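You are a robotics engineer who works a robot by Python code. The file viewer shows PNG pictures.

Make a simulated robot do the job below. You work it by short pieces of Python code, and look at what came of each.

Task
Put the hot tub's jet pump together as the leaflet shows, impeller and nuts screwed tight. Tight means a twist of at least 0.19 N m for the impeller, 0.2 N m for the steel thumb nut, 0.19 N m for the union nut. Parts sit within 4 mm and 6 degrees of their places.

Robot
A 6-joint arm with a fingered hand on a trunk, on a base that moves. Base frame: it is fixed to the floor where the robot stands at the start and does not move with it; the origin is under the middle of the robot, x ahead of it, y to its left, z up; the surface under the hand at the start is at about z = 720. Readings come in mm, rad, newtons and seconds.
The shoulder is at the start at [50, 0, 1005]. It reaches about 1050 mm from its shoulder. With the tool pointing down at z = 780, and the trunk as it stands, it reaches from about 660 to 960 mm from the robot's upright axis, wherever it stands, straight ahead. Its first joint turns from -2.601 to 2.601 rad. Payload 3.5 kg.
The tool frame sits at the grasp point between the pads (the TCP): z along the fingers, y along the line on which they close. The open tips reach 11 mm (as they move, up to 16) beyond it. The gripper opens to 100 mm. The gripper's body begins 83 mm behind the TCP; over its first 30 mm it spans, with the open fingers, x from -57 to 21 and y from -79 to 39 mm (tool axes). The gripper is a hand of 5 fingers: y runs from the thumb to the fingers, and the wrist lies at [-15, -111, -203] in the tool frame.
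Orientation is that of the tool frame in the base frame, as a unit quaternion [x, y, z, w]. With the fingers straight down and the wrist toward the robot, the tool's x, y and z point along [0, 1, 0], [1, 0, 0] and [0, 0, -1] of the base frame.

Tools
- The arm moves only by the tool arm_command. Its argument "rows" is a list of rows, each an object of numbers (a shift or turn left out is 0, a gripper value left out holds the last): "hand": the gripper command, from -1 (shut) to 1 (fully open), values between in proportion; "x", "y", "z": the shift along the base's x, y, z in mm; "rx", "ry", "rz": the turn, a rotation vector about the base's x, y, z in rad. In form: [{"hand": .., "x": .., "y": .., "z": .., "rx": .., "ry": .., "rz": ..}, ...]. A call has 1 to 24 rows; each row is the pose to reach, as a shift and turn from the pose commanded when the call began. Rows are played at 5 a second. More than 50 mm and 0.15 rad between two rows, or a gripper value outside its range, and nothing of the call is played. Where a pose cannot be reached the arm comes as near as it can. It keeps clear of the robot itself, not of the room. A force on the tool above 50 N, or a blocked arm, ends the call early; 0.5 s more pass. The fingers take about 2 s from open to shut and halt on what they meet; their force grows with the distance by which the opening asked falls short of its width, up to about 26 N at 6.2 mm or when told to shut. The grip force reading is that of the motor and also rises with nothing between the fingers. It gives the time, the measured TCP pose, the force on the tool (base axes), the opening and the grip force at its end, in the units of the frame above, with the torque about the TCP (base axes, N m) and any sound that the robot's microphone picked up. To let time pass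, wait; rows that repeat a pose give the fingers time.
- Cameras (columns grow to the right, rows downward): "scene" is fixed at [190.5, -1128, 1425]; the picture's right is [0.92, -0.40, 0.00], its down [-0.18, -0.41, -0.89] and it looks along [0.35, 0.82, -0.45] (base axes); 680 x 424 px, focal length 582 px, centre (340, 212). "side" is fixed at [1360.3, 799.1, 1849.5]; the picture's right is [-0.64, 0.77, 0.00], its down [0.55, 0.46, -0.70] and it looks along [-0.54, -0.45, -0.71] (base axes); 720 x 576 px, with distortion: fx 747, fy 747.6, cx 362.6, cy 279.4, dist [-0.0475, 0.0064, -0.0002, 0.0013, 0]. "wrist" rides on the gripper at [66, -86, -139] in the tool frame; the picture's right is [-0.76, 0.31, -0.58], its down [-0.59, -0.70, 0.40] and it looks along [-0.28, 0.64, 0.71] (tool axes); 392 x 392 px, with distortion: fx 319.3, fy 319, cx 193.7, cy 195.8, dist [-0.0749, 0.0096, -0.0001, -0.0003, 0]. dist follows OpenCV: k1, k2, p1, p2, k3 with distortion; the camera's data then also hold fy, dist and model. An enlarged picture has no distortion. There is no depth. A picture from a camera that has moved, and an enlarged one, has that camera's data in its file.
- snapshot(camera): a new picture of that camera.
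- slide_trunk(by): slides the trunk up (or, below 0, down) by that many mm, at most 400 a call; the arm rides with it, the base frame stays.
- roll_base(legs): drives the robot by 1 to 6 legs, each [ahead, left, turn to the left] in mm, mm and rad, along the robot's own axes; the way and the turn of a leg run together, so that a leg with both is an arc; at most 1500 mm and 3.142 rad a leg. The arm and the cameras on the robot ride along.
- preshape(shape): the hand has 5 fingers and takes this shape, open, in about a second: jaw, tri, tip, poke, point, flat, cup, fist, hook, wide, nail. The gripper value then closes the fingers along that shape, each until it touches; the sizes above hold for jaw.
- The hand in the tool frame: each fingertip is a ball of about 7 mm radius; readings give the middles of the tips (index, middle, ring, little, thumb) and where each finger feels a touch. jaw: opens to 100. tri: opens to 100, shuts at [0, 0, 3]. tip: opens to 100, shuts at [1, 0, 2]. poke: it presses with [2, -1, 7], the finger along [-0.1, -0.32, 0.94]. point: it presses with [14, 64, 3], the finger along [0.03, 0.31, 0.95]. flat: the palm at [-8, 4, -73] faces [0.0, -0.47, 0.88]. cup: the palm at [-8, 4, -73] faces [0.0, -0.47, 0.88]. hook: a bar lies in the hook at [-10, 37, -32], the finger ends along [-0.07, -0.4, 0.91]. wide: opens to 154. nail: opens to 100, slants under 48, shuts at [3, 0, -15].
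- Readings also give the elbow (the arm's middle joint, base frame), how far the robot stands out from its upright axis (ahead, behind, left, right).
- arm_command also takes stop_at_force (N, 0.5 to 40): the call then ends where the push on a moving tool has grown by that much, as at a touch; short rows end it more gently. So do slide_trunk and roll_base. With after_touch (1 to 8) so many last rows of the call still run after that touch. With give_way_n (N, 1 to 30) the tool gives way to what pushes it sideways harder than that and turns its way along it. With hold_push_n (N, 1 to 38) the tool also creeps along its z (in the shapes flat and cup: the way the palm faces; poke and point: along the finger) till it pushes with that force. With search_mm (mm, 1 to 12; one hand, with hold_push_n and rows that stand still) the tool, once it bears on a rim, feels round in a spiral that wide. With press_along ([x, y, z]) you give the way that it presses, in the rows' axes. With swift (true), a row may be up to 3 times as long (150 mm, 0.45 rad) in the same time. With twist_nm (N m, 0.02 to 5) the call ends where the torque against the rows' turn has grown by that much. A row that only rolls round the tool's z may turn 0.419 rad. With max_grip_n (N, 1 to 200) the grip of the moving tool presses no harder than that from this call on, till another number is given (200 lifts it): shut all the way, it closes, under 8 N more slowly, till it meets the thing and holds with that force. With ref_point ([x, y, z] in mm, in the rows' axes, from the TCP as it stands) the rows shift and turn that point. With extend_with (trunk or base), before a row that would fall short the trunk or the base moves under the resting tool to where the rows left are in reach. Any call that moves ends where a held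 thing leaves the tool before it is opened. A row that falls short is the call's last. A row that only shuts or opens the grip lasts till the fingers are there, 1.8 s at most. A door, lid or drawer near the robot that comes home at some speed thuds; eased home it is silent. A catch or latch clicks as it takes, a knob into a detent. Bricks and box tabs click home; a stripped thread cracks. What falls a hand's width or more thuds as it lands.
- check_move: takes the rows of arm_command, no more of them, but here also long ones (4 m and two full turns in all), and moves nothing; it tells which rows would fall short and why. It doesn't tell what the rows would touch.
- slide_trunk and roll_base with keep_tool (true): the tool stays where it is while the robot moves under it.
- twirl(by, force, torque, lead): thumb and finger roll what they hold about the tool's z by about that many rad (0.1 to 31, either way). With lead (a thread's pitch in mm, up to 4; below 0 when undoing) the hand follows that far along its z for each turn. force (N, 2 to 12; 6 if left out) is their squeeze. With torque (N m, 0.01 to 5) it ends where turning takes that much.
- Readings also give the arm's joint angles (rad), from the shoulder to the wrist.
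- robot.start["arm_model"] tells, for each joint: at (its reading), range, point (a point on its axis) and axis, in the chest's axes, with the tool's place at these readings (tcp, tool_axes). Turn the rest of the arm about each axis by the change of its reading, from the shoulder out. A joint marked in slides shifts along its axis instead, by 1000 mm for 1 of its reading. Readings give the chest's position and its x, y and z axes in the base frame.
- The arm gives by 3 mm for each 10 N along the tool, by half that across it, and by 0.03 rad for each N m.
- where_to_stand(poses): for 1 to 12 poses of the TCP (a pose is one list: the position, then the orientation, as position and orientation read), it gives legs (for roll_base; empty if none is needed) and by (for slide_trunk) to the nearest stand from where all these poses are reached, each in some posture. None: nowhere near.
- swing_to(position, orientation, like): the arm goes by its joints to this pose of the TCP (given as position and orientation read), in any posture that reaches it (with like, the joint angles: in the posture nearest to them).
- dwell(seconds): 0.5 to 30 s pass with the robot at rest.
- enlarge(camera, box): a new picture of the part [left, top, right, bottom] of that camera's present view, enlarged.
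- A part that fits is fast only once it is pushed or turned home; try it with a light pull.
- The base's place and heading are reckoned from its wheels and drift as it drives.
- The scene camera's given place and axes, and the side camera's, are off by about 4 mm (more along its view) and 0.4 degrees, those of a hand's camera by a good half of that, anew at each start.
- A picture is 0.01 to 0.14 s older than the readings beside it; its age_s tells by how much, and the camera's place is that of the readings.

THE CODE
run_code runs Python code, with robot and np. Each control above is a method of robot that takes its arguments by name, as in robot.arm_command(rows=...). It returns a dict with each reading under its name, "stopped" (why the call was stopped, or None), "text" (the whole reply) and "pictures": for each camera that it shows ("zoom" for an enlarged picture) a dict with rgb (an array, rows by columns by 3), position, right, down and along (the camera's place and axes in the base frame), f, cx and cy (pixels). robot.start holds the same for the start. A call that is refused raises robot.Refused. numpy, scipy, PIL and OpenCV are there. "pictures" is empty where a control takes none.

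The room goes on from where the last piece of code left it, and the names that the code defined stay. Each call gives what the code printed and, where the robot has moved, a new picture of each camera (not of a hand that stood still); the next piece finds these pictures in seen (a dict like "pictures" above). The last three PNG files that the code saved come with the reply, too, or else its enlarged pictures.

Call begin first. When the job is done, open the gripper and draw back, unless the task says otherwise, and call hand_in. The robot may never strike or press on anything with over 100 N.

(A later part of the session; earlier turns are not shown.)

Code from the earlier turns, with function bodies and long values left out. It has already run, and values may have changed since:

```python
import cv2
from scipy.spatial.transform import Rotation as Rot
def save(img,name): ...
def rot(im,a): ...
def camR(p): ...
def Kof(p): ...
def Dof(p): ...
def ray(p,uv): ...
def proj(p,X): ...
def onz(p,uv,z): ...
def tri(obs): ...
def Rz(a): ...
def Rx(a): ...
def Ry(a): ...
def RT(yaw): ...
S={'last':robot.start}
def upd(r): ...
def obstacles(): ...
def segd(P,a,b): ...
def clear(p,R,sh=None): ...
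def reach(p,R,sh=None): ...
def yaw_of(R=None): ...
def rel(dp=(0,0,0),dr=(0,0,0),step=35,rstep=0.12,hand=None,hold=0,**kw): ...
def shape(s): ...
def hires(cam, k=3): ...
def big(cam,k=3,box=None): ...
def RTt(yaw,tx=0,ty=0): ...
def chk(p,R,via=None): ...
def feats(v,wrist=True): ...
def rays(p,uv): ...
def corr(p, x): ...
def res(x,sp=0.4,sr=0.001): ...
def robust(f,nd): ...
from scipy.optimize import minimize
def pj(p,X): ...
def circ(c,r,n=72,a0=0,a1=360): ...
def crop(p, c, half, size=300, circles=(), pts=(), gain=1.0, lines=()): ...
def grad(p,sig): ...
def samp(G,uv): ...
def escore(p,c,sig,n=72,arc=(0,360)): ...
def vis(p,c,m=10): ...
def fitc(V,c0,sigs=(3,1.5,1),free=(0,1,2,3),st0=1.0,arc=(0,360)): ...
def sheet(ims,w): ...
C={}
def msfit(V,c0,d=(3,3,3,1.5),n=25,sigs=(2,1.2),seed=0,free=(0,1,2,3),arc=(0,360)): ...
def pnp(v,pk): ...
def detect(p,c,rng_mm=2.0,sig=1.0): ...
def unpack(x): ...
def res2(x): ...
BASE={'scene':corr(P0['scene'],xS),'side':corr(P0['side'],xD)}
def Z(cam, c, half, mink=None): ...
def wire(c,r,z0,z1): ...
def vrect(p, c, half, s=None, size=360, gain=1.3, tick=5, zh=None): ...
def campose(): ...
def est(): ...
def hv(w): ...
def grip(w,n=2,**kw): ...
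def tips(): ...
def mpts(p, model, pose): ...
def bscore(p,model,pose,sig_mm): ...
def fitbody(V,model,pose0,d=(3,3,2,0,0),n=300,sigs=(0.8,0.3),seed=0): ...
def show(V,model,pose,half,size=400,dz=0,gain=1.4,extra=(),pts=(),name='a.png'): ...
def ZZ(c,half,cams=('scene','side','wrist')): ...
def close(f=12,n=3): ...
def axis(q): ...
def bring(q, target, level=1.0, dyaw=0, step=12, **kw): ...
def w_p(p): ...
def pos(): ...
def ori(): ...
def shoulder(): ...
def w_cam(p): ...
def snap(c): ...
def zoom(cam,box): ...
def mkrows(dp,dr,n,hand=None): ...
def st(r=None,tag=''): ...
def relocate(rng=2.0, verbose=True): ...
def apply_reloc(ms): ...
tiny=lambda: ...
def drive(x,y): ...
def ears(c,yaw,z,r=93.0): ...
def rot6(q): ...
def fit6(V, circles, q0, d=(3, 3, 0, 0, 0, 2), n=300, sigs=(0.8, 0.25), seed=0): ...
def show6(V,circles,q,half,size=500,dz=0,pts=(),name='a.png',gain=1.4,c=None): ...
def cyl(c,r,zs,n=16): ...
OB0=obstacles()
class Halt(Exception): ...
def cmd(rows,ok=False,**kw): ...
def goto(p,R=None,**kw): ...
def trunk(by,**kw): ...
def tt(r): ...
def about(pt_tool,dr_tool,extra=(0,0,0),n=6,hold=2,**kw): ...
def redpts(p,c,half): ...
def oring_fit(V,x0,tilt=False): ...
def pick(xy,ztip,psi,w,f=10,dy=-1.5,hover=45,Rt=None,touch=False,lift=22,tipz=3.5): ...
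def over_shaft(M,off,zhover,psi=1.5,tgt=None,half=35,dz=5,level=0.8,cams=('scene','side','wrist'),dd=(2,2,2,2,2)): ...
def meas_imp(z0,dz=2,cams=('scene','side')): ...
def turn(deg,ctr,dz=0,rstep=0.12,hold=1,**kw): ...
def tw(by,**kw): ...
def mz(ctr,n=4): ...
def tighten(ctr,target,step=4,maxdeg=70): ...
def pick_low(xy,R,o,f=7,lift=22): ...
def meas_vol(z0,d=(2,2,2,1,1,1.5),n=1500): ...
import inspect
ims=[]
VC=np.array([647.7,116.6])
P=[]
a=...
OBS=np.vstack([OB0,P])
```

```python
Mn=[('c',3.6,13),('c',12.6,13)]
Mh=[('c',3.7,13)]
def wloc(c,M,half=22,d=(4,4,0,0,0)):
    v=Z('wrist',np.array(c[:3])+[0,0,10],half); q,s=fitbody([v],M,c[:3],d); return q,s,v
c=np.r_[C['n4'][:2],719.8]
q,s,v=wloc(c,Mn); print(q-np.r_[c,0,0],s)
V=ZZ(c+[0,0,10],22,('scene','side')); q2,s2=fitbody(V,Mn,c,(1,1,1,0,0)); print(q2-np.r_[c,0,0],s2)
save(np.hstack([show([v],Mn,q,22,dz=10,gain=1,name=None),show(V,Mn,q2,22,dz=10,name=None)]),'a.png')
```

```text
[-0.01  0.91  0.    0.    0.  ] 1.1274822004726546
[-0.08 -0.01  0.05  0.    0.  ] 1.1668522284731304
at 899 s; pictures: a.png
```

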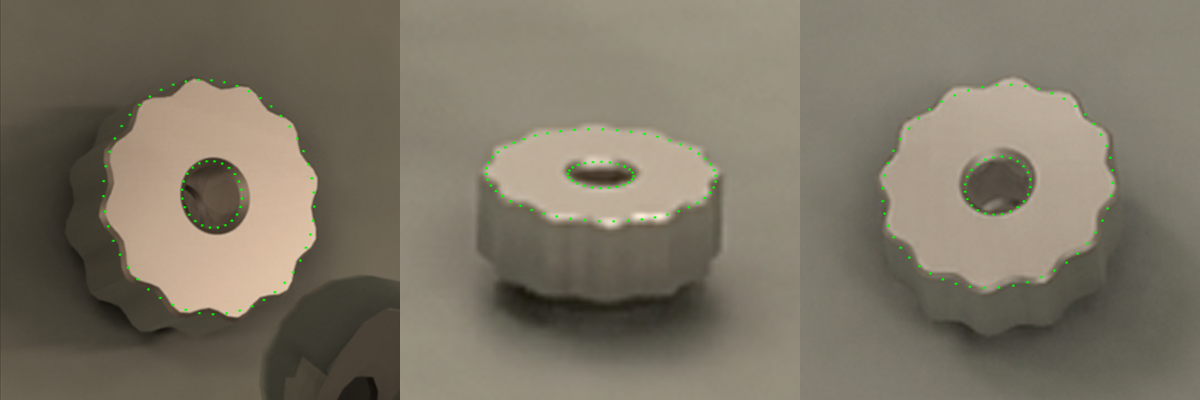

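```python
def nutpts(q,ro=13.0,ri=11.9):
    # q: x,y,z(bottom),leanx,leany,yaw
    a=axis(q); Rr=Rot.from_rotvec(np.cross([0,0,1.],a)).as_matrix()@Rz(q[5])
    th=np.linspace(0,2*np.pi,96,endpoint=False); m=(ro+ri)/2; A=(ro-ri)/2
    def ring(th,r,h): return np.c_[r*np.cos(th),r*np.sin(th),np.full(len(th),h)]
    P=ring(th,m+A*np.cos(12*th),13); P2=ring(th+0.01,m+A*np.cos(12*(th+0.01)),13)
    t2=np.linspace(0,2*np.pi,40,endpoint=False)
    P=np.vstack([P,ring(t2,4.15,13)]); P2=np.vstack([P2,ring(t2+0.01,4.15,13)])
    return q[:3]+P@Rr.T, q[:3]+P2@Rr.T
def nscore(p,q,sig,**k):
    P,P2=nutpts(q,**k); uv=pj(p,P); t=pj(p,P2)-uv; t/=np.linalg.norm(t,axis=1)[:,None]
    if 'sc' not in p: p['sc']=p['f']/np.linalg.norm(np.array(q[:3])-p['position'])
    gx,gy=grad(p,round(max(0.9,sig*p['sc']),2)); g=samp(gx,uv)*t[:,1:2]-samp(gy,uv)*t[:,0:1]
    return np.sqrt(np.linalg.norm(g,axis=1)+0.01).mean()
def fitnut(V,q0,d=(2,2,2,3,3),n=600,seed=0,**k):
    # parametrised at the top face
    rng=np.random.default_rng(seed); q0=np.r_[list(q0)[:5]+[0,0][:max(0,5-len(q0))],0.]; x0=q0.copy(); x0[:3]+=13*axis(q0); d=np.r_[d,15.]; fr=np.nonzero(d)[0]
    def toq(x): q=x.copy(); q[:3]-=13*axis(x); return q
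    f=lambda x,s:sum(nscore(p,toq(x),s,**k) for p in V)/len(V)
    cand=[x0+d*rng.uniform(-1,1,6) for _ in range(n)]; sc=[f(x,0.6) for x in cand]; out=[]
    for i in np.argsort(sc)[-5:]:
        x=cand[i].copy()
        for j,s in enumerate((0.6,0.25)):
            def g(y): xx=x.copy(); xx[fr]=y; return -f(xx,s)
            o=minimize(g,x[fr],method='Nelder-Mead',options=dict(initial_simplex=np.vstack([x[fr],x[fr]+np.diag(np.array([.6,.6,.6,2,2,4])[fr])/(1+j)]),xatol=0.03,fatol=1e-4)); x[fr]=o.x
        out.append((-o.fun,x))
    s,x=max(out,key=lambda t:t[0]); return toq(x),s
def shown(V,q,half=22,size=400,name='a.png',gain=1.2,pts=(),**k):
    ims=[]; c=np.array(q[:3])+[0,0,6]
    for p in V:
        im=crop(p,c,half,size,circles=[(0,0,0,0)],gain=gain,pts=pts); uv=pj(p,c)[0]; dd=(c-p['position'])@camR(p)[2]; s=size/(2*half*p['f']/dd)
        for u in (pj(p,nutpts(q,**k)[0])-uv)*s+size/2-0.5: cv2.circle(im,(int(u[0]*16),int(u[1]*16)),10,(0,255,0),-1,cv2.LINE_AA,4)
        ims.append(im)
    im=np.hstack(ims)
    if name: save(im,name)
    return im
import time; t=time.time()
for ro,ri in ((13,11.9),(12.8,11.7),(12.6,11.5),(12.8,11.4),(12.6,11.8)):
    q2,s2=fitnut(V,c,(1,1,1,3,3),n=100,ro=ro,ri=ri); q,s=fitnut([v],c,(2,2,0,0,0),n=100,ro=ro,ri=ri); print(ro,ri,q2-np.r_[c,0,0,0],round(s2,3),q-np.r_[c,0,0,0],round(s,3))
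print(time.time()-t)
save(np.hstack([shown([v],q,gain=1,name=None,ro=ro,ri=ri),shown(V,q2,name=None,ro=ro,ri=ri)]),'a.png')
```

```text
13 11.9 [-0.27 -0.08  0.27 -0.16 -0.69  6.41] 1.232 [-0.21  0.53  0.    0.    0.    6.3 ] 1.672
12.8 11.7 [-0.37 -0.17  0.3   0.27 -0.51  6.11] 1.184 [-0.23  0.54  0.    0.    0.    6.13] 1.597
12.6 11.5 [-0.52 -0.23  0.3   0.79 -0.44  6.57] 1.085 [-0.25  0.52  0.    0.    0.    6.04] 1.299
12.8 11.4 [-0.43 -0.2   0.3   0.47 -0.52  6.45] 1.096 [-0.24  0.52  0.    0.    0.    6.21] 1.362
12.6 11.8 [-0.43 -0.17  0.28  0.45 -0.53  6.21] 1.165 [-0.23  0.53  0.    0.    0.    6.24] 1.523
10.008431434631348
at 899 s; pictures: a.png
```

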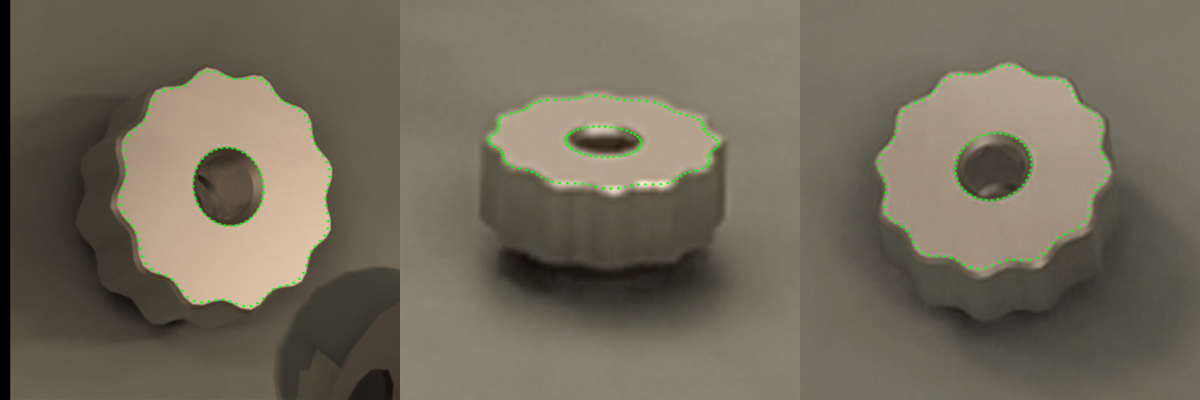

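```python
nutpts.__defaults__=(13.1,12.0)
grip(38); print(S['last']['fingertips'],S['last']['gripper_width'])
xy=C['n4'][:2]+[-0.2,0.5]
R=RT(-33); o=np.array([0,-0.7,3.5])
goto(np.r_[xy,752]-R@o,R,step=12)
pick_low(xy,R,o,f=10)
p,R=est(); q0=p+R@np.array([0,-0.7,12]); V=ZZ(q0+[0,0,6],24); q,s=fitnut(V,q0,(2,2,2,4,4)); print(q,s,'in tool',R.T@(q[:3]-p)); shown(V,q)
```

```text
[[0.0, 25.4, 3.7], [-9.0, -12.8, -32.9], [-23.4, -16.2, -41.0], [-32.4, -16.2, -48.7], [-0.4, -25.5, 3.0]] 31.0
 p [943.4 266.3 731.7] yaw -33.3 tilt [-0.3 -0.2] F [-0.38, -0.24, 1.53] M [0.06, 0.08, -0.01] w 34.8 g 0.1 
tips z [727.6  765.46 729.25] [None, None, None, None, [4.1, -29.9, 12.0]]
 p [943.  266.4 731.8] yaw -33.3 tilt [-0.3 -0.2] F [0.24, -0.18, 1.95] M [0.03, 0.01, 0.03] w 19.4 g 10.5 
[[-0.2, 16.8, 3.6], [-8.2, -16.2, -46.4], [0.1, -18.0, 3.4]] [[0.3, 11.8, 3.2], None, None, None, [1.6, -13.3, 4.7]]
 p [944.5 266.5 753. ] yaw -33.2 tilt [-0.3 -0.3] F [-0.04, 0.09, -0.22] M [0.0, 0.02, 0.01] w 19.4 g 10.0 
[[-0.2, 16.8, 3.6], [-8.0, -16.1, -48.8], [0.1, -18.0, 3.4]] [[0.3, 12.1, 2.9], None, None, None, [1.0, -12.5, 3.0]]
[943.77 266.52 740.45   1.2   -1.41  -0.93] 1.0879803071411345 in tool [-0.29 -0.32 12.16]
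at 914 s; pictures: scene, wrist, side, a.png
```

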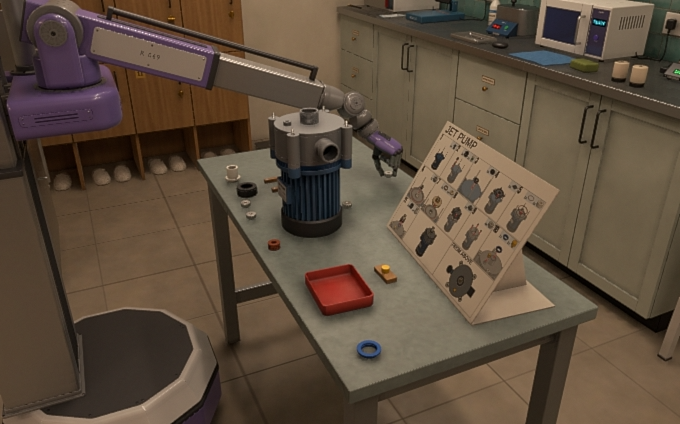

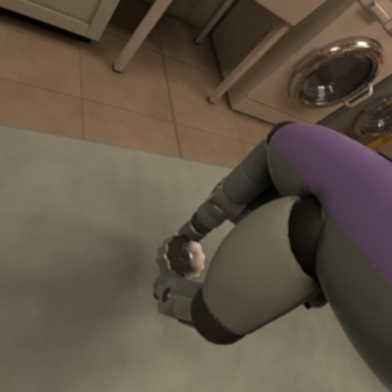

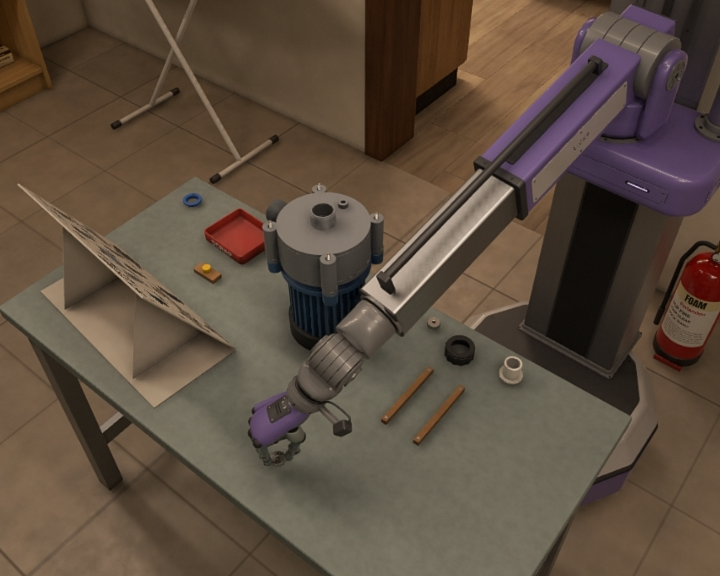

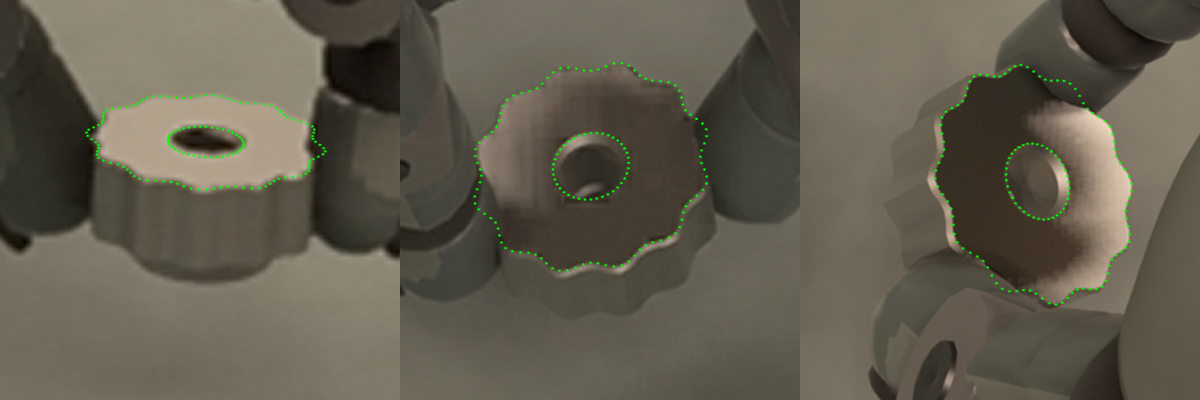

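```python
def nut_over(k,off,psi=-33):
    tgt=C['stud_'+k][:2]; R=RT(psi); p,_=est()
    if p[2]<1040: goto([p[0],p[1],1060],fix=0)
    goto(np.r_[tgt,1050]-R@off,R,fix=0); goto(np.r_[tgt,1013]-R@off,R,step=12,fix=0,hold=1)
    p,R=est(); q0=p+R@off; V=ZZ(q0+[0,0,6],24,('scene','side')); q,s=fitnut(V,q0,(2.5,2.5,2.5,4,4)); print('hover',q,round(s,2),'in tool',R.T@(q[:3]-p))
    bring(q[:5],[*tgt,1007],level=0.7,hold=1)
    V=ZZ([*tgt,1013],24,('scene','side')); q,s=fitnut(V,[*tgt,1007],(1.5,1.5,1.5,3,3)); print('aligned',q,round(s,2),'err',q[:2]-tgt); st()
    shown(V,q,pts=[C['stud_'+k][:3]]); return q,V
off=np.array([-0.3,-0.3,12.2])
q,V=nut_over('c',off)
```

```text
p [944.1 267.3 835.5] yaw -33.2 tilt [-0.2 -0.3] F [-0.2, 0.3, 0.3] M [-0.01, 0.0, -0.02] w 0.0 g 0.0 stopped in row 4: the held thing left the tool; the commanded pose is now the measured one
Traceback (most recent call last):
  File "code61", line 12, in goto
    r=_goto(p,R,**kw)
  File "code23", line 16, in goto
    r=rel(dp,dr,step,rstep,**kw)
  File "code6", line 54, in rel
    r=cmd(rows,**kw)
  File "code61", line 7, in cmd
    if not exp: st(); raise Halt(r['stopped'])
                      ^^^^^^^^^^^^^^^^^^^^^^^^
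Halt: stopped in row 4: the held thing left the tool; the commanded pose is now the measured one
at 915 s; pictures: scene, wrist, side
```

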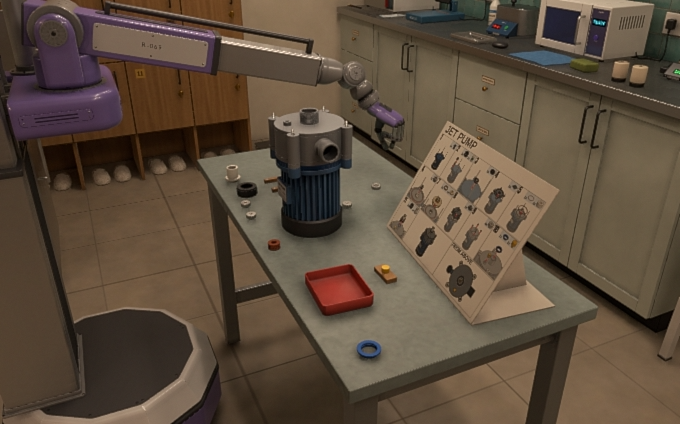

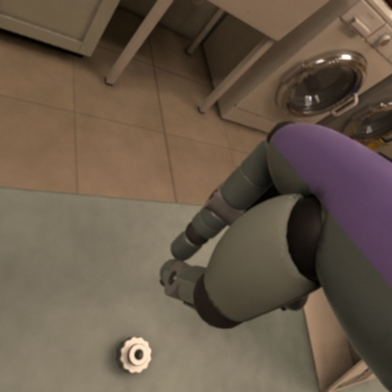

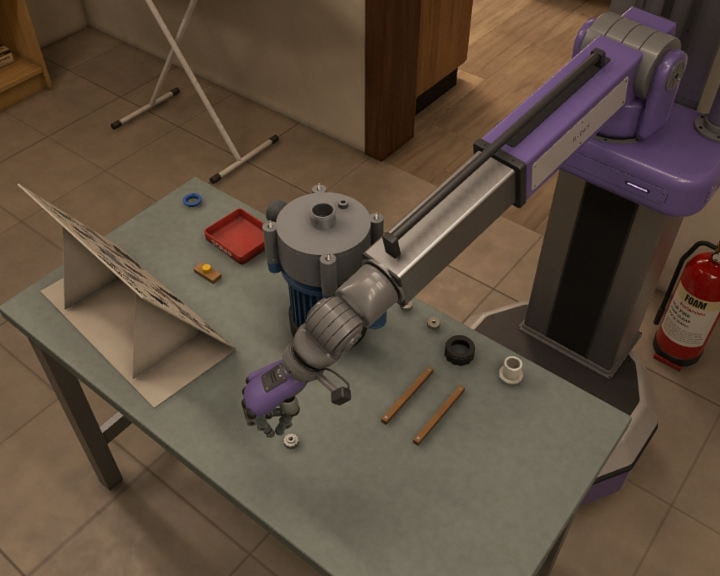

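```python
print(S['last']['text'][:1500])
sd=BASE['side']; c=onz(sd,[291,440],727) if True else None
print(c)
V=ZZ(c,26); save(np.hstack([crop(v,c,26,400,gain=1.2) for v in V]),'a.png')
```

```text
time: 914.8
position: [943.3, 247.1, 835.5]
orientation: [0.885, 0.467, -0.003, 0.001]
ft_force: [-0.2, 0.3, 0.3]
moment: [-0.01, 0.0, -0.02]
gripper_width: 0.0
grip_force: 0.0
shape: tip
fingertips: [[2.0, 5.3, 1.0], [-7.5, -12.3, -33.9], [-23.7, -15.9, -40.0], [-33.0, -15.5, -49.0], [0.4, -9.6, 2.2]]
joint angles: [0.124, 1.346, 0.0, 0.241, -0.389, -0.792, 0.654]
elbow: [744.8, 309.7, 1060.6]
joints allow a turn about the tool's z of: [1.047, -1.571]
trunk travel left (down, up): [-696.0, 14.0]
robot x, y, heading: [95.8, 393.6, -0.012]
stands out: [892.0, 312.0, 310.0, 310.0]
chest position: [98.7, 397.3, 1200.8]
chest axes: [[0.9999, -0.0163, -0.0014], [0.0163, 0.9999, -0.0004], [0.0014, 0.0004, 1.0]]
stops so far: 1, the hardest at 55 N
stopped in row 4: the held thing left the tool; the commanded pose is now the measured one
[894.23 247.14 727.  ]
at 915 s; pictures: a.png
```

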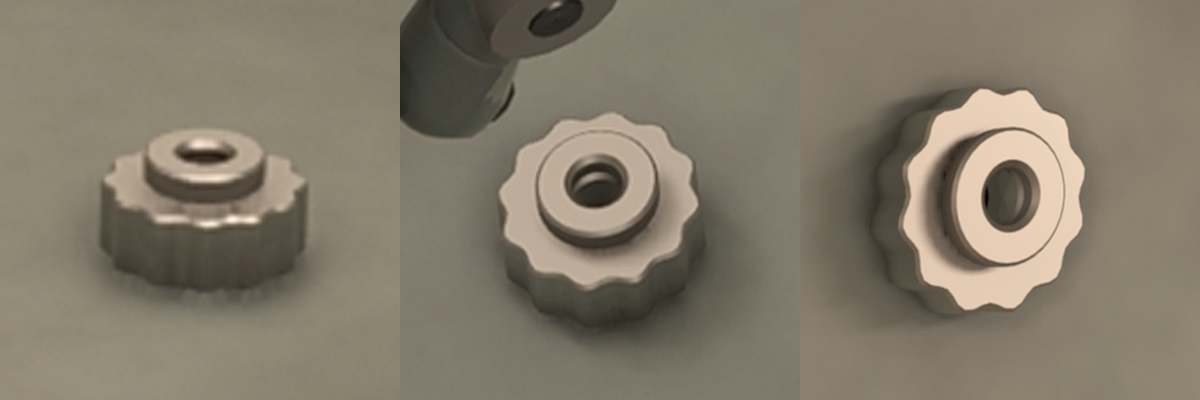

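```python
Mu=[('c',7.6,13),('c',3.9,13),('c',12.5,9.5)]
qu,s=fitbody(V[:2],Mu,[894.2,247.1,719.8],(2,2,0,0,0)); print(qu,s); qw,s=fitbody(V[2:],Mu,qu[:3],(2,2,0,0,0)); print(qw,s)
def Rtl(psi,t): return RT(psi)@Rot.from_euler('y',t,degrees=True).as_matrix()
def canreach(ps):
    p0,R0=est(); rows=[]
    for p,R in ps: rows+=mkrows(np.array(p)-p0,Rot.from_matrix(R@R0.T).as_rotvec(),1)
    return robot.check_move(rows=rows)['text']
g=np.r_[qu[:2],730]
for psi in (-100,-80,-60,-40,-20,0,20,40):
    ps=[(g+[0,0,60],Rtl(psi,0))]+[(g,Rtl(psi,t)) for t in (0,-25,-50,-25,0,20,40)]
    print(psi,[round(clear(*a)) for a in (ps[3],ps[-1])],[reach(*a)['ext'] for a in (ps[3],ps[-1])],canreach(ps)[:200].replace('\n',' '))
tiny()
```

```text
[895.21 248.04 719.8    0.     0.  ] 1.1502364740984552
[894.83 248.62 719.8    0.     0.  ] 1.3524219537795594
-100 [90, 80] [972, 708] would fall short: row 3, 4, 5, 6 (row 3: joint 3 at its end (1 is at the shoulder); short by 2.0 mm and 0.349 rad; another posture of the arm reaches the last pose; with extend_with the robot looks fo
-80 [108, 36] [934, 677] would fall short: row 3, 4, 5 (row 3: joint 3 at its end (1 is at the shoulder); short by 2.0 mm and 0.157 rad; another posture of the arm reaches the last pose; with extend_with the robot looks for a
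-60 [121, -18] [884, 669] would fall short: row 4, 5 (row 4: joint 3 at its end (1 is at the shoulder); short by 1.0 mm and 0.367 rad; another posture of the arm reaches the last pose; with extend_with the robot looks for a pl
-40 [125, -46] [827, 686] would fall short: row 4 (row 4: joint 3 at its end (1 is at the shoulder); short by 1.0 mm and 0.052 rad; another posture of the arm reaches the last pose; with extend_with the robot looks for a place
-20 [115, -51] [769, 723] every row is in reach fingertips at the last pose, as now bent (base frame): [[898.0, 229.0, 731.0], [872.0, 207.0, 751.0], [862.0, 193.0, 747.0], [857.0, 182.0, 747.0], [884.0, 234.0, 728.0]]
0 [90, -52] [718, 775] every row is in reach fingertips at the last pose, as now bent (base frame): [[898.0, 231.0, 731.0], [880.0, 201.0, 751.0], [876.0, 184.0, 747.0], [876.0, 172.0, 747.0], [883.0, 231.0, 728.0]]
20 [49, -51] [682, 832] would fall short: row 8 (row 8: joint 3 at its end (1 is at the shoulder); short by 1.0 mm and 0.087 rad; the last pose is in reach with the trunk moved by -50.0 mm; with extend_with the robot looks f
40 [-4, -50] [668, 887] would fall short: row 8 (row 8: joint 3 at its end (1 is at the shoulder); short by 1.0 mm and 0.384 rad; no clear posture reaches the last pose from here; it does with the base 100.0 mm ahead and 0.0
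at 915 s; pictures: scene, wrist, side, a.png
```

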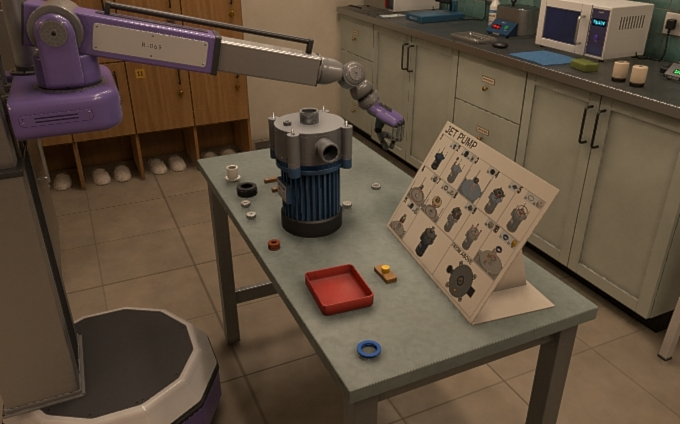

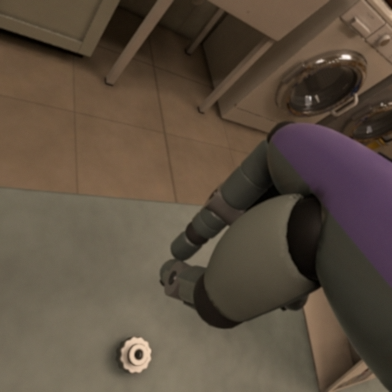

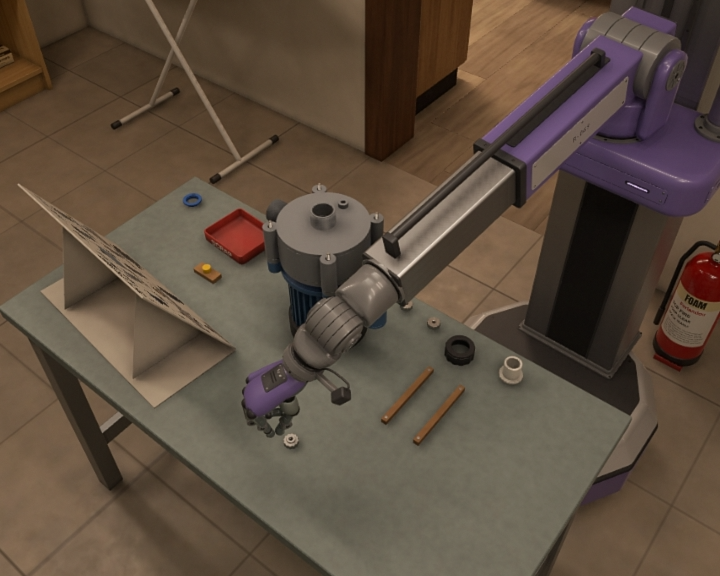

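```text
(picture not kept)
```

```python
shape('tri'); grip(42,max_grip_n=200); print(S['last']['fingertips'],S['last']['gripper_width'])
xy=qw[:2]; R=RT(-20); o=np.array([0,-1.5,3.5])
goto(np.r_[xy,760]-R@o,R,step=20)
pick_low(xy,R,o,f=8,lift=8)
p,R=est(); q0=p+R@np.array([0,-1.5,12]); V=ZZ(q0+[0,0,6],24); q,s=fitbody(V,Mu,q0,(3,3,2,3,3)); print(q,s,'in tool',R.T@(q[:3]-p)); show(V,Mu,q,24,dz=6)
```

```text
[[8.1, 27.4, 3.8], [-9.2, 28.2, 4.2], [-24.1, -16.6, -41.1], [-33.0, -15.5, -49.0], [-0.1, -28.5, 1.9]] 41.5
 p [897.3 249.2 732.4] yaw -20.1 tilt [0.3 0. ] F [0.16, 0.46, 1.57] M [0.08, 0.03, -0.05] w 42.6 g 0.0 
tips z [728.52 728.17 729.47] [None, None, None, None, [2.2, -31.7, 12.1]]
 p [898.7 248.8 731.8] yaw -20.1 tilt [0.3 0. ] F [-0.03, 0.2, 1.65] M [-0.01, 0.01, -0.03] w 17.6 g 8.2 
[[7.4, 12.6, 3.4], [-8.6, 16.3, 3.5], [0.3, -17.7, 3.2]] [[5.7, 7.6, 2.4], [-7.8, 12.4, 4.7], None, None, [-0.3, -13.9, 5.2]]
 p [898.1 247.4 740. ] yaw -20.1 tilt [0.3 0. ] F [0.07, 0.23, -0.43] M [0.02, 0.01, 0.02] w 17.1 g 5.7 
[[8.4, 13.2, 3.4], [-8.6, 16.3, 3.5], [-1.1, -19.1, 3.0]] [[6.2, 7.9, 2.3], [-7.9, 10.7, 4.0], None, None, [-1.8, -12.3, 3.1]]
[897.08 243.57 726.92   0.66  -2.19] 0.957654440855678 in tool [-4.8   0.18 13.22]
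at 930 s; pictures: scene, wrist, side, a.png
```

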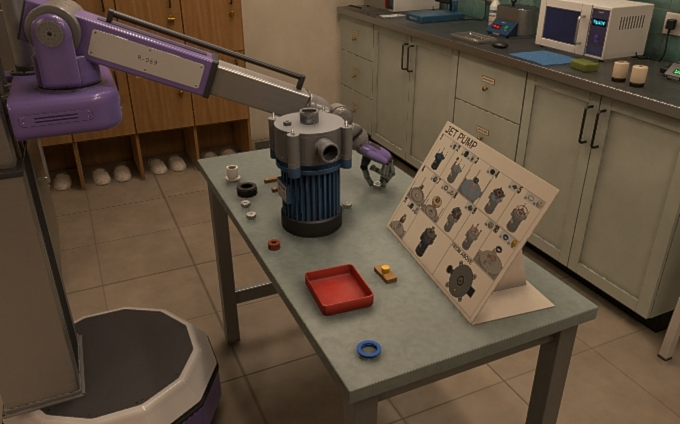

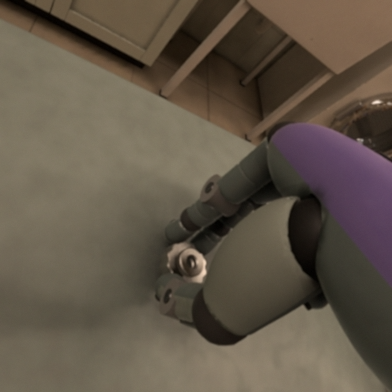

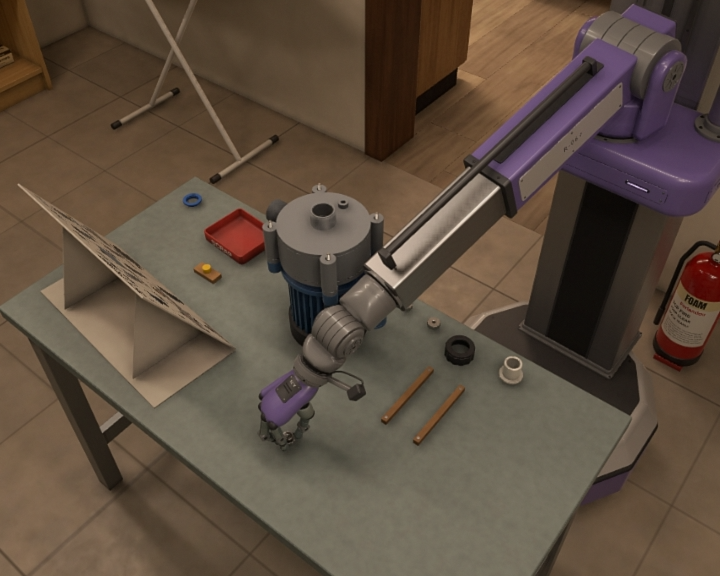

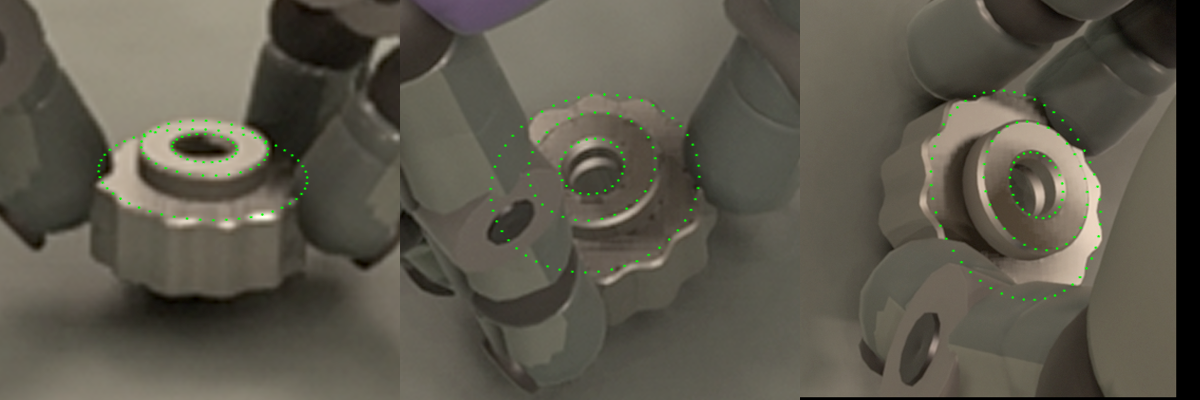

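```python
rel([0,0,-3],step=3)
for i in range(4):
    r=rel([-2,55,0],step=12); print([r['fingertips'][i] for i in (0,1,4)],r['grip_force'],est()[0])
r=rel([0,0,-8],step=1,stop_at_force=1.5,hold=1); st()
cmd([dict(hand=hv(w)) for w in (26,34,42,42)],ok=True); rel([0,0,35],step=8); st()
p,R=est(); c=np.r_[(p+R@[-4,0,0])[:2],719.8]
V=ZZ(c+[0,0,6],26); qu,s=fitbody(V[:2],Mu,c,(6,6,0,0,0)); print(qu,s); qw,s=fitbody(V[2:],Mu,qu[:3],(2,2,0,0,0)); print(qw,s); show(V,Mu,qu,24,dz=6)
```

```text
[[8.4, 13.2, 3.4], [-8.6, 16.3, 3.5], [-1.1, -19.1, 3.0]] 5.6 [897.24 302.84 736.69]
[[8.4, 13.2, 3.4], [-8.6, 16.3, 3.5], [-1.1, -19.1, 3.0]] 5.7 [895.   358.32 735.9 ]
[[9.5, 11.8, 3.2], [-8.7, 17.4, 2.7], [0.2, -18.3, 3.0]] 6.7 [892.03 414.71 735.32]
[[9.5, 11.8, 3.2], [-7.9, 15.4, 3.0], [0.2, -18.3, 3.0]] 6.7 [890.36 470.33 736.19]
 p [891.4 468.8 732.3] yaw -20.1 tilt [0.3 0. ] F [0.4, 0.1, -0.3] M [0.0, 0.0, 0.02] w 20.2 g 6.8 stopped in row 5: the force on the tool changed by as much as was asked; the commanded pose now lies on the row's line, as far along as the tool got
 p [889.9 470.  767.7] yaw -20.1 tilt [0.3 0. ] F [0.7, -0.3, 0.1] M [-0.02, 0.0, -0.04] w 41.6 g 0.1 
[889.87 464.88 719.8    0.     0.  ] 0.6421201878722769
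[889.46 465.6  719.8    0.     0.  ] 1.1367762617633044
at 942 s; pictures: scene, wrist, side, a.png
```

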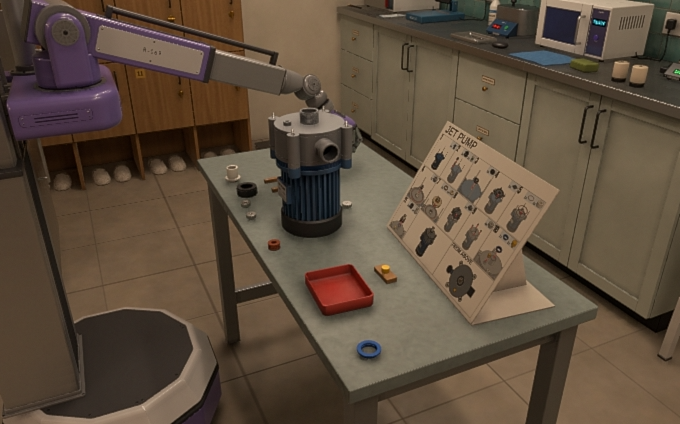

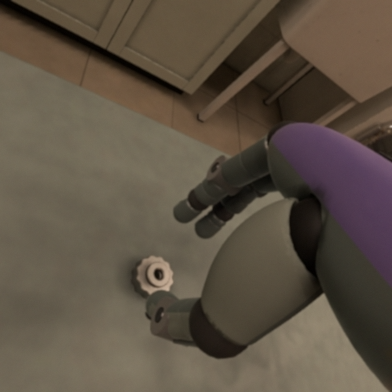

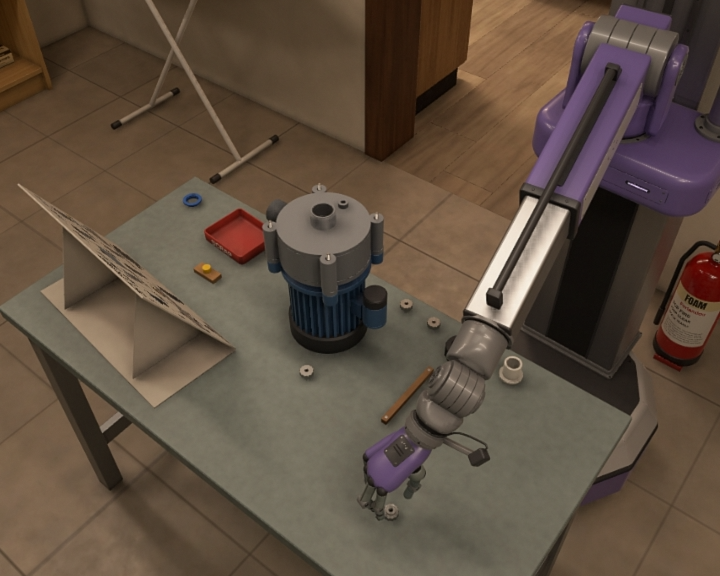

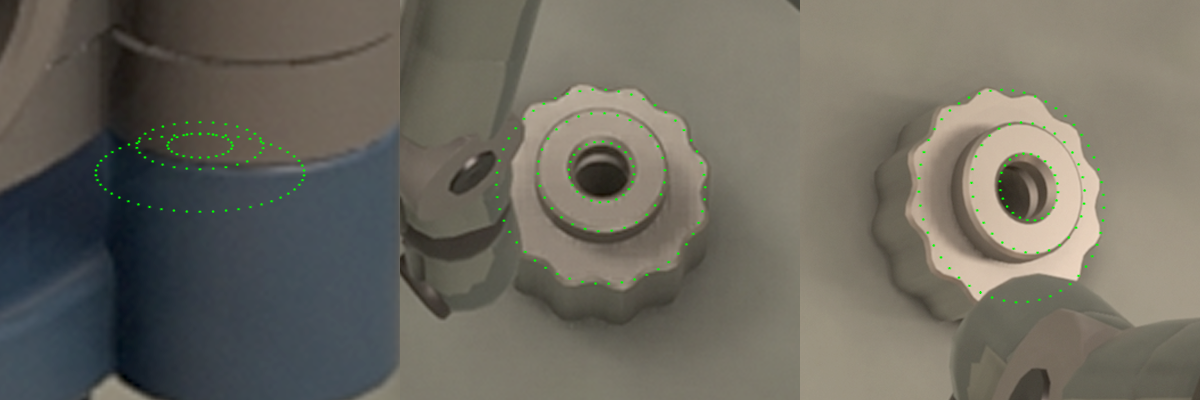

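```python
nxy=np.array([889.5,465.5]); g=np.r_[nxy,730]
for psi in (-30,-15,0,15,30):
    ps=[(g+[0,0,60],Rtl(psi,0))]+[(g,Rtl(psi,t)) for t in (0,-25,-52,-25,0,20,42)]
    print(psi,[round(clear(*a)) for a in (ps[3],ps[-1])],[reach(*a)['ext'] for a in (ps[3],ps[-1])],canreach(ps)[:100].replace('\n',' '))
rel([0,0,30]); shape('tip'); grip(40,max_grip_n=200); print(S['last']['fingertips'],S['last']['gripper_width'])
o=np.array([0,-0.5,3.5]); R=Rtl(0,-50)
goto(np.r_[nxy,790]-R@o,R); goto(np.r_[nxy,752]-R@o,R,step=10); st(); print(tips())
c=np.r_[nxy,719.8]; V=ZZ(c+[0,0,6],40,('side','wrist')); qw,s=fitbody(V[1:],Mu,c,(2,2,0,0,0)); print(qw,s); show(V,Mu,qw,40,dz=6)
```

```text
-30 [262, 88] [836, 663] would fall short: row 4 (row 4: joint 3 at its end (1 is at the shoulder); short by 1.0 mm and 0.105
-15 [261, 53] [791, 686] every row is in reach fingertips at the last pose, as now bent (base frame): [[922.0, 447.0, 733.0],
0 [253, 30] [748, 719] every row is in reach fingertips at the last pose, as now bent (base frame): [[921.0, 454.0, 733.0],
15 [236, 21] [709, 759] every row is in reach fingertips at the last pose, as now bent (base frame): [[918.0, 461.0, 733.0],
30 [209, 25] [678, 803] every row is in reach fingertips at the last pose, as now bent (base frame): [[913.0, 467.0, 733.0],
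[[0.9, 26.9, 4.4], [-8.8, -11.9, -33.0], [-23.6, -17.0, -41.3], [-32.9, -15.3, -48.7], [0.3, -26.8, 3.0]] 38.3
 p [890.1 469.9 756.9] yaw -0.1 tilt [  0.1 -43.7] F [-0.7, 0.4, -0.9] M [0.02, -0.03, -0.01] w 40.6 g 0.1 
[[918.32 466.21 753.73]
 [878.99 487.31 784.06]
 [874.   485.38 800.87]
 [875.64 485.01 812.76]
 [863.31 467.1  755.57]]
[890.75 463.94 719.8    0.     0.  ] 1.074778350097524
at 951 s; pictures: scene, wrist, side, a.png
```

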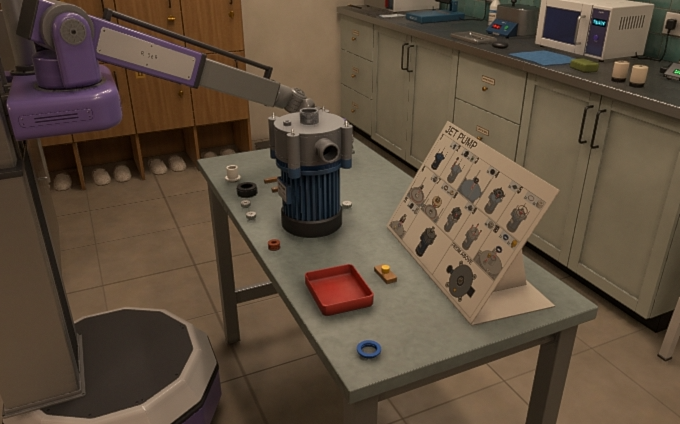

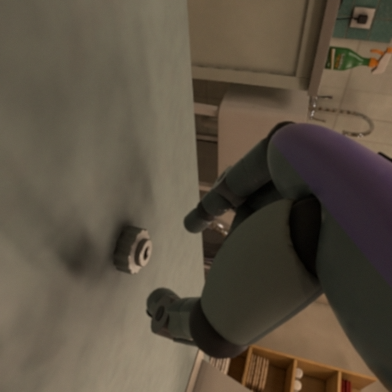

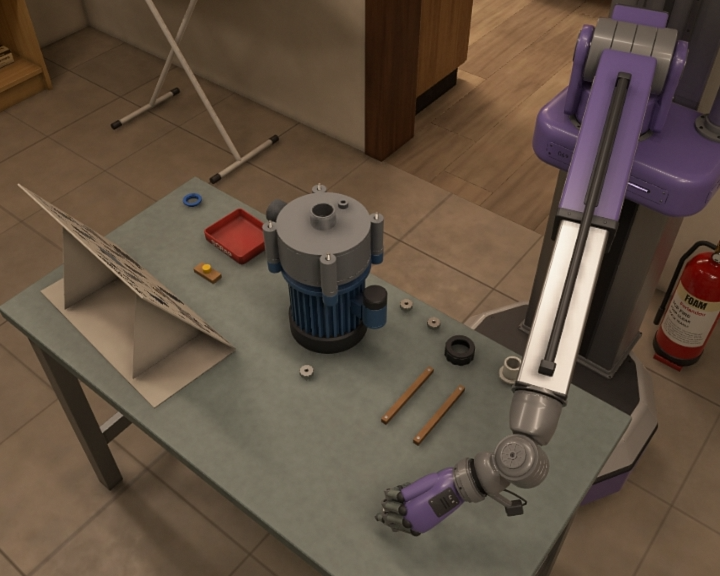

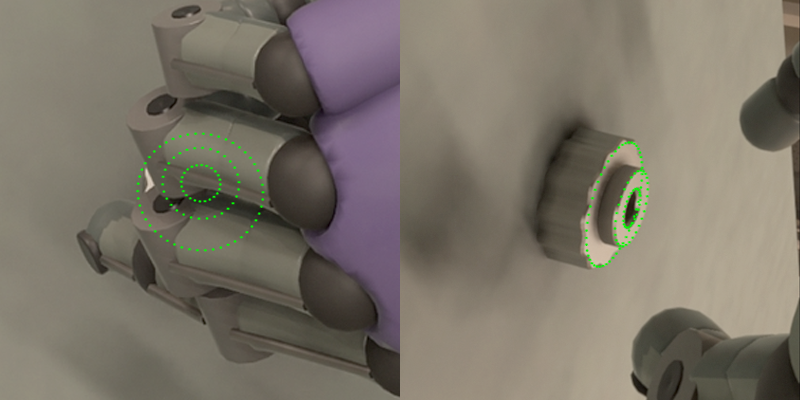

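```python
nxy=np.array([890.4,465.2]); R=Rtl(0,-50)
goto(np.r_[nxy,738]-R@o,R,step=6); st(); print(tips()[[0,4]])
p,Rr=est(); d=np.r_[nxy,738]-(p+Rr@o); 
r=rel([d[0],d[1],-14],step=1,stop_at_force=1.5,hold=2); st(); print(tips()[[0,4]],r.get('touch'))
c=np.r_[nxy,719.8]; V=ZZ(c+[0,0,6],30,('side','wrist')); qw,s=fitbody(V[1:],Mu,c,(2,2,0,0,0)); print(qw,s); show(V,Mu,qw,30,dz=6)
```

```text
p [890.1 468.1 739.9] yaw -0.1 tilt [ -0.2 -43.6] F [0.1, 0.8, 0.5] M [-0.01, -0.01, -0.01] w 40.6 g 0.1 
[[918.27 465.78 737.27]
 [863.29 466.72 739.66]]
 p [890.8 467.3 729.7] yaw -0.2 tilt [ -0.3 -43.7] F [-0.1, -0.2, 0.6] M [0.03, 0.02, -0.01] w 39.2 g 0.0 stopped in row 14: the force on the tool changed by as much as was asked; the commanded pose now lies on the row's line, as far along as the tool got
[[918.14 464.82 727.15]
 [863.25 465.22 729.13]] [None, None, None, None, [2.9, -31.4, 12.5]]
[890.36 464.95 719.8    0.     0.  ] 0.9815756942177978
at 955 s; pictures: scene, wrist, side, a.png
```

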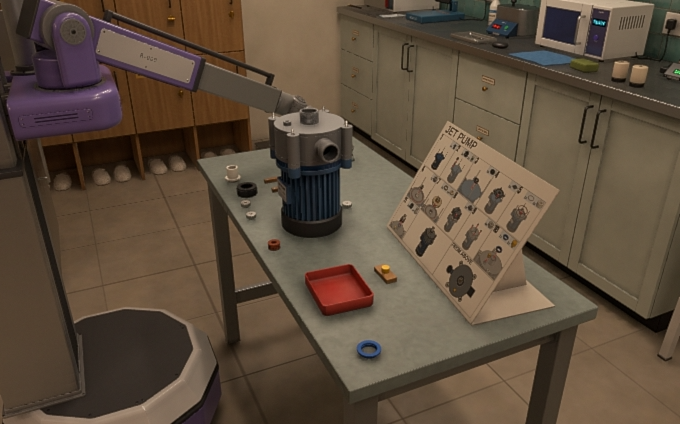

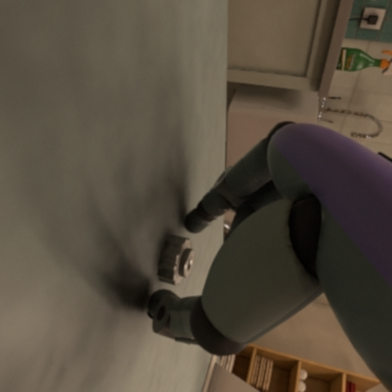

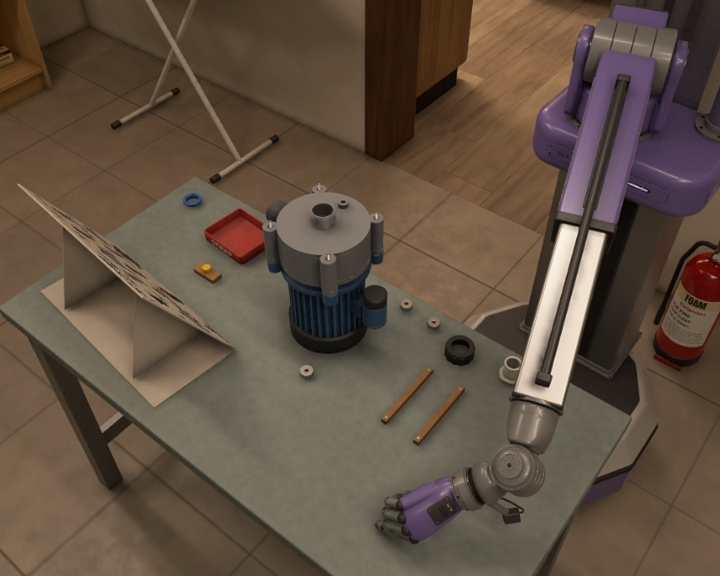

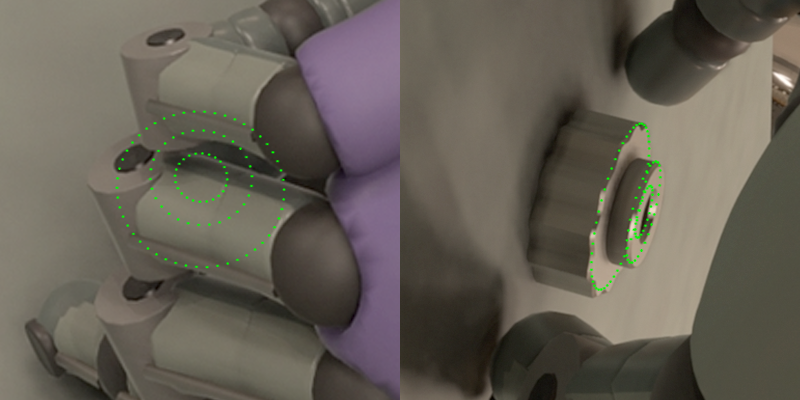

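```python
def tp(r=None):
    r=r or S['last']; print('   tips',[r['fingertips'][i] for i in (0,4)],'touch',r.get('touch') and [r['touch'][i] for i in (0,4)],'g',r['grip_force'],'z',tips()[[0,4],2])
r=cmd([dict(hand=-1)]*8,max_grip_n=5); tp()
r=rel([0,0,9],step=3); tp()
vw=[snap('wrist')['rgb']]
r=about(o,[0,np.radians(90),0],n=14,hold=1); st(); tp()
p,R=est(); c=p+R@o; V=ZZ(c,30,('side','wrist')); save(np.hstack([crop(v,c,30,400,gain=1.2) for v in V]+[cv2.resize(vw[0],(400,400))]),'a.png')
```

```text
tips [[0.7, 18.3, 2.9], [-0.8, -18.8, 2.6]] touch [[0.5, 12.7, 4.1], [1.0, -14.6, 3.2]] g 3.2 z [727.35 728.92]
   tips [[0.7, 18.3, 2.9], [-0.4, -19.3, 3.9]] touch [[0.7, 13.0, 3.2], [1.0, -13.4, 2.0]] g 3.3 z [737.05 737.37]
 p [889.2 461.3 740.8] yaw 0.0 tilt [-0.1 36.7] F [-0.2, -0.8, -0.9] M [0.0, -0.01, 0.02] w 27.1 g 3.6 
   tips [[-0.3, 18.3, 3.4], [-0.8, -18.8, 3.1]] touch [[-0.6, 13.4, 4.8], [0.0, -13.1, 2.0]] g 3.6 z [737.48 737.45]
at 962 s; pictures: scene, wrist, side, a.png
```

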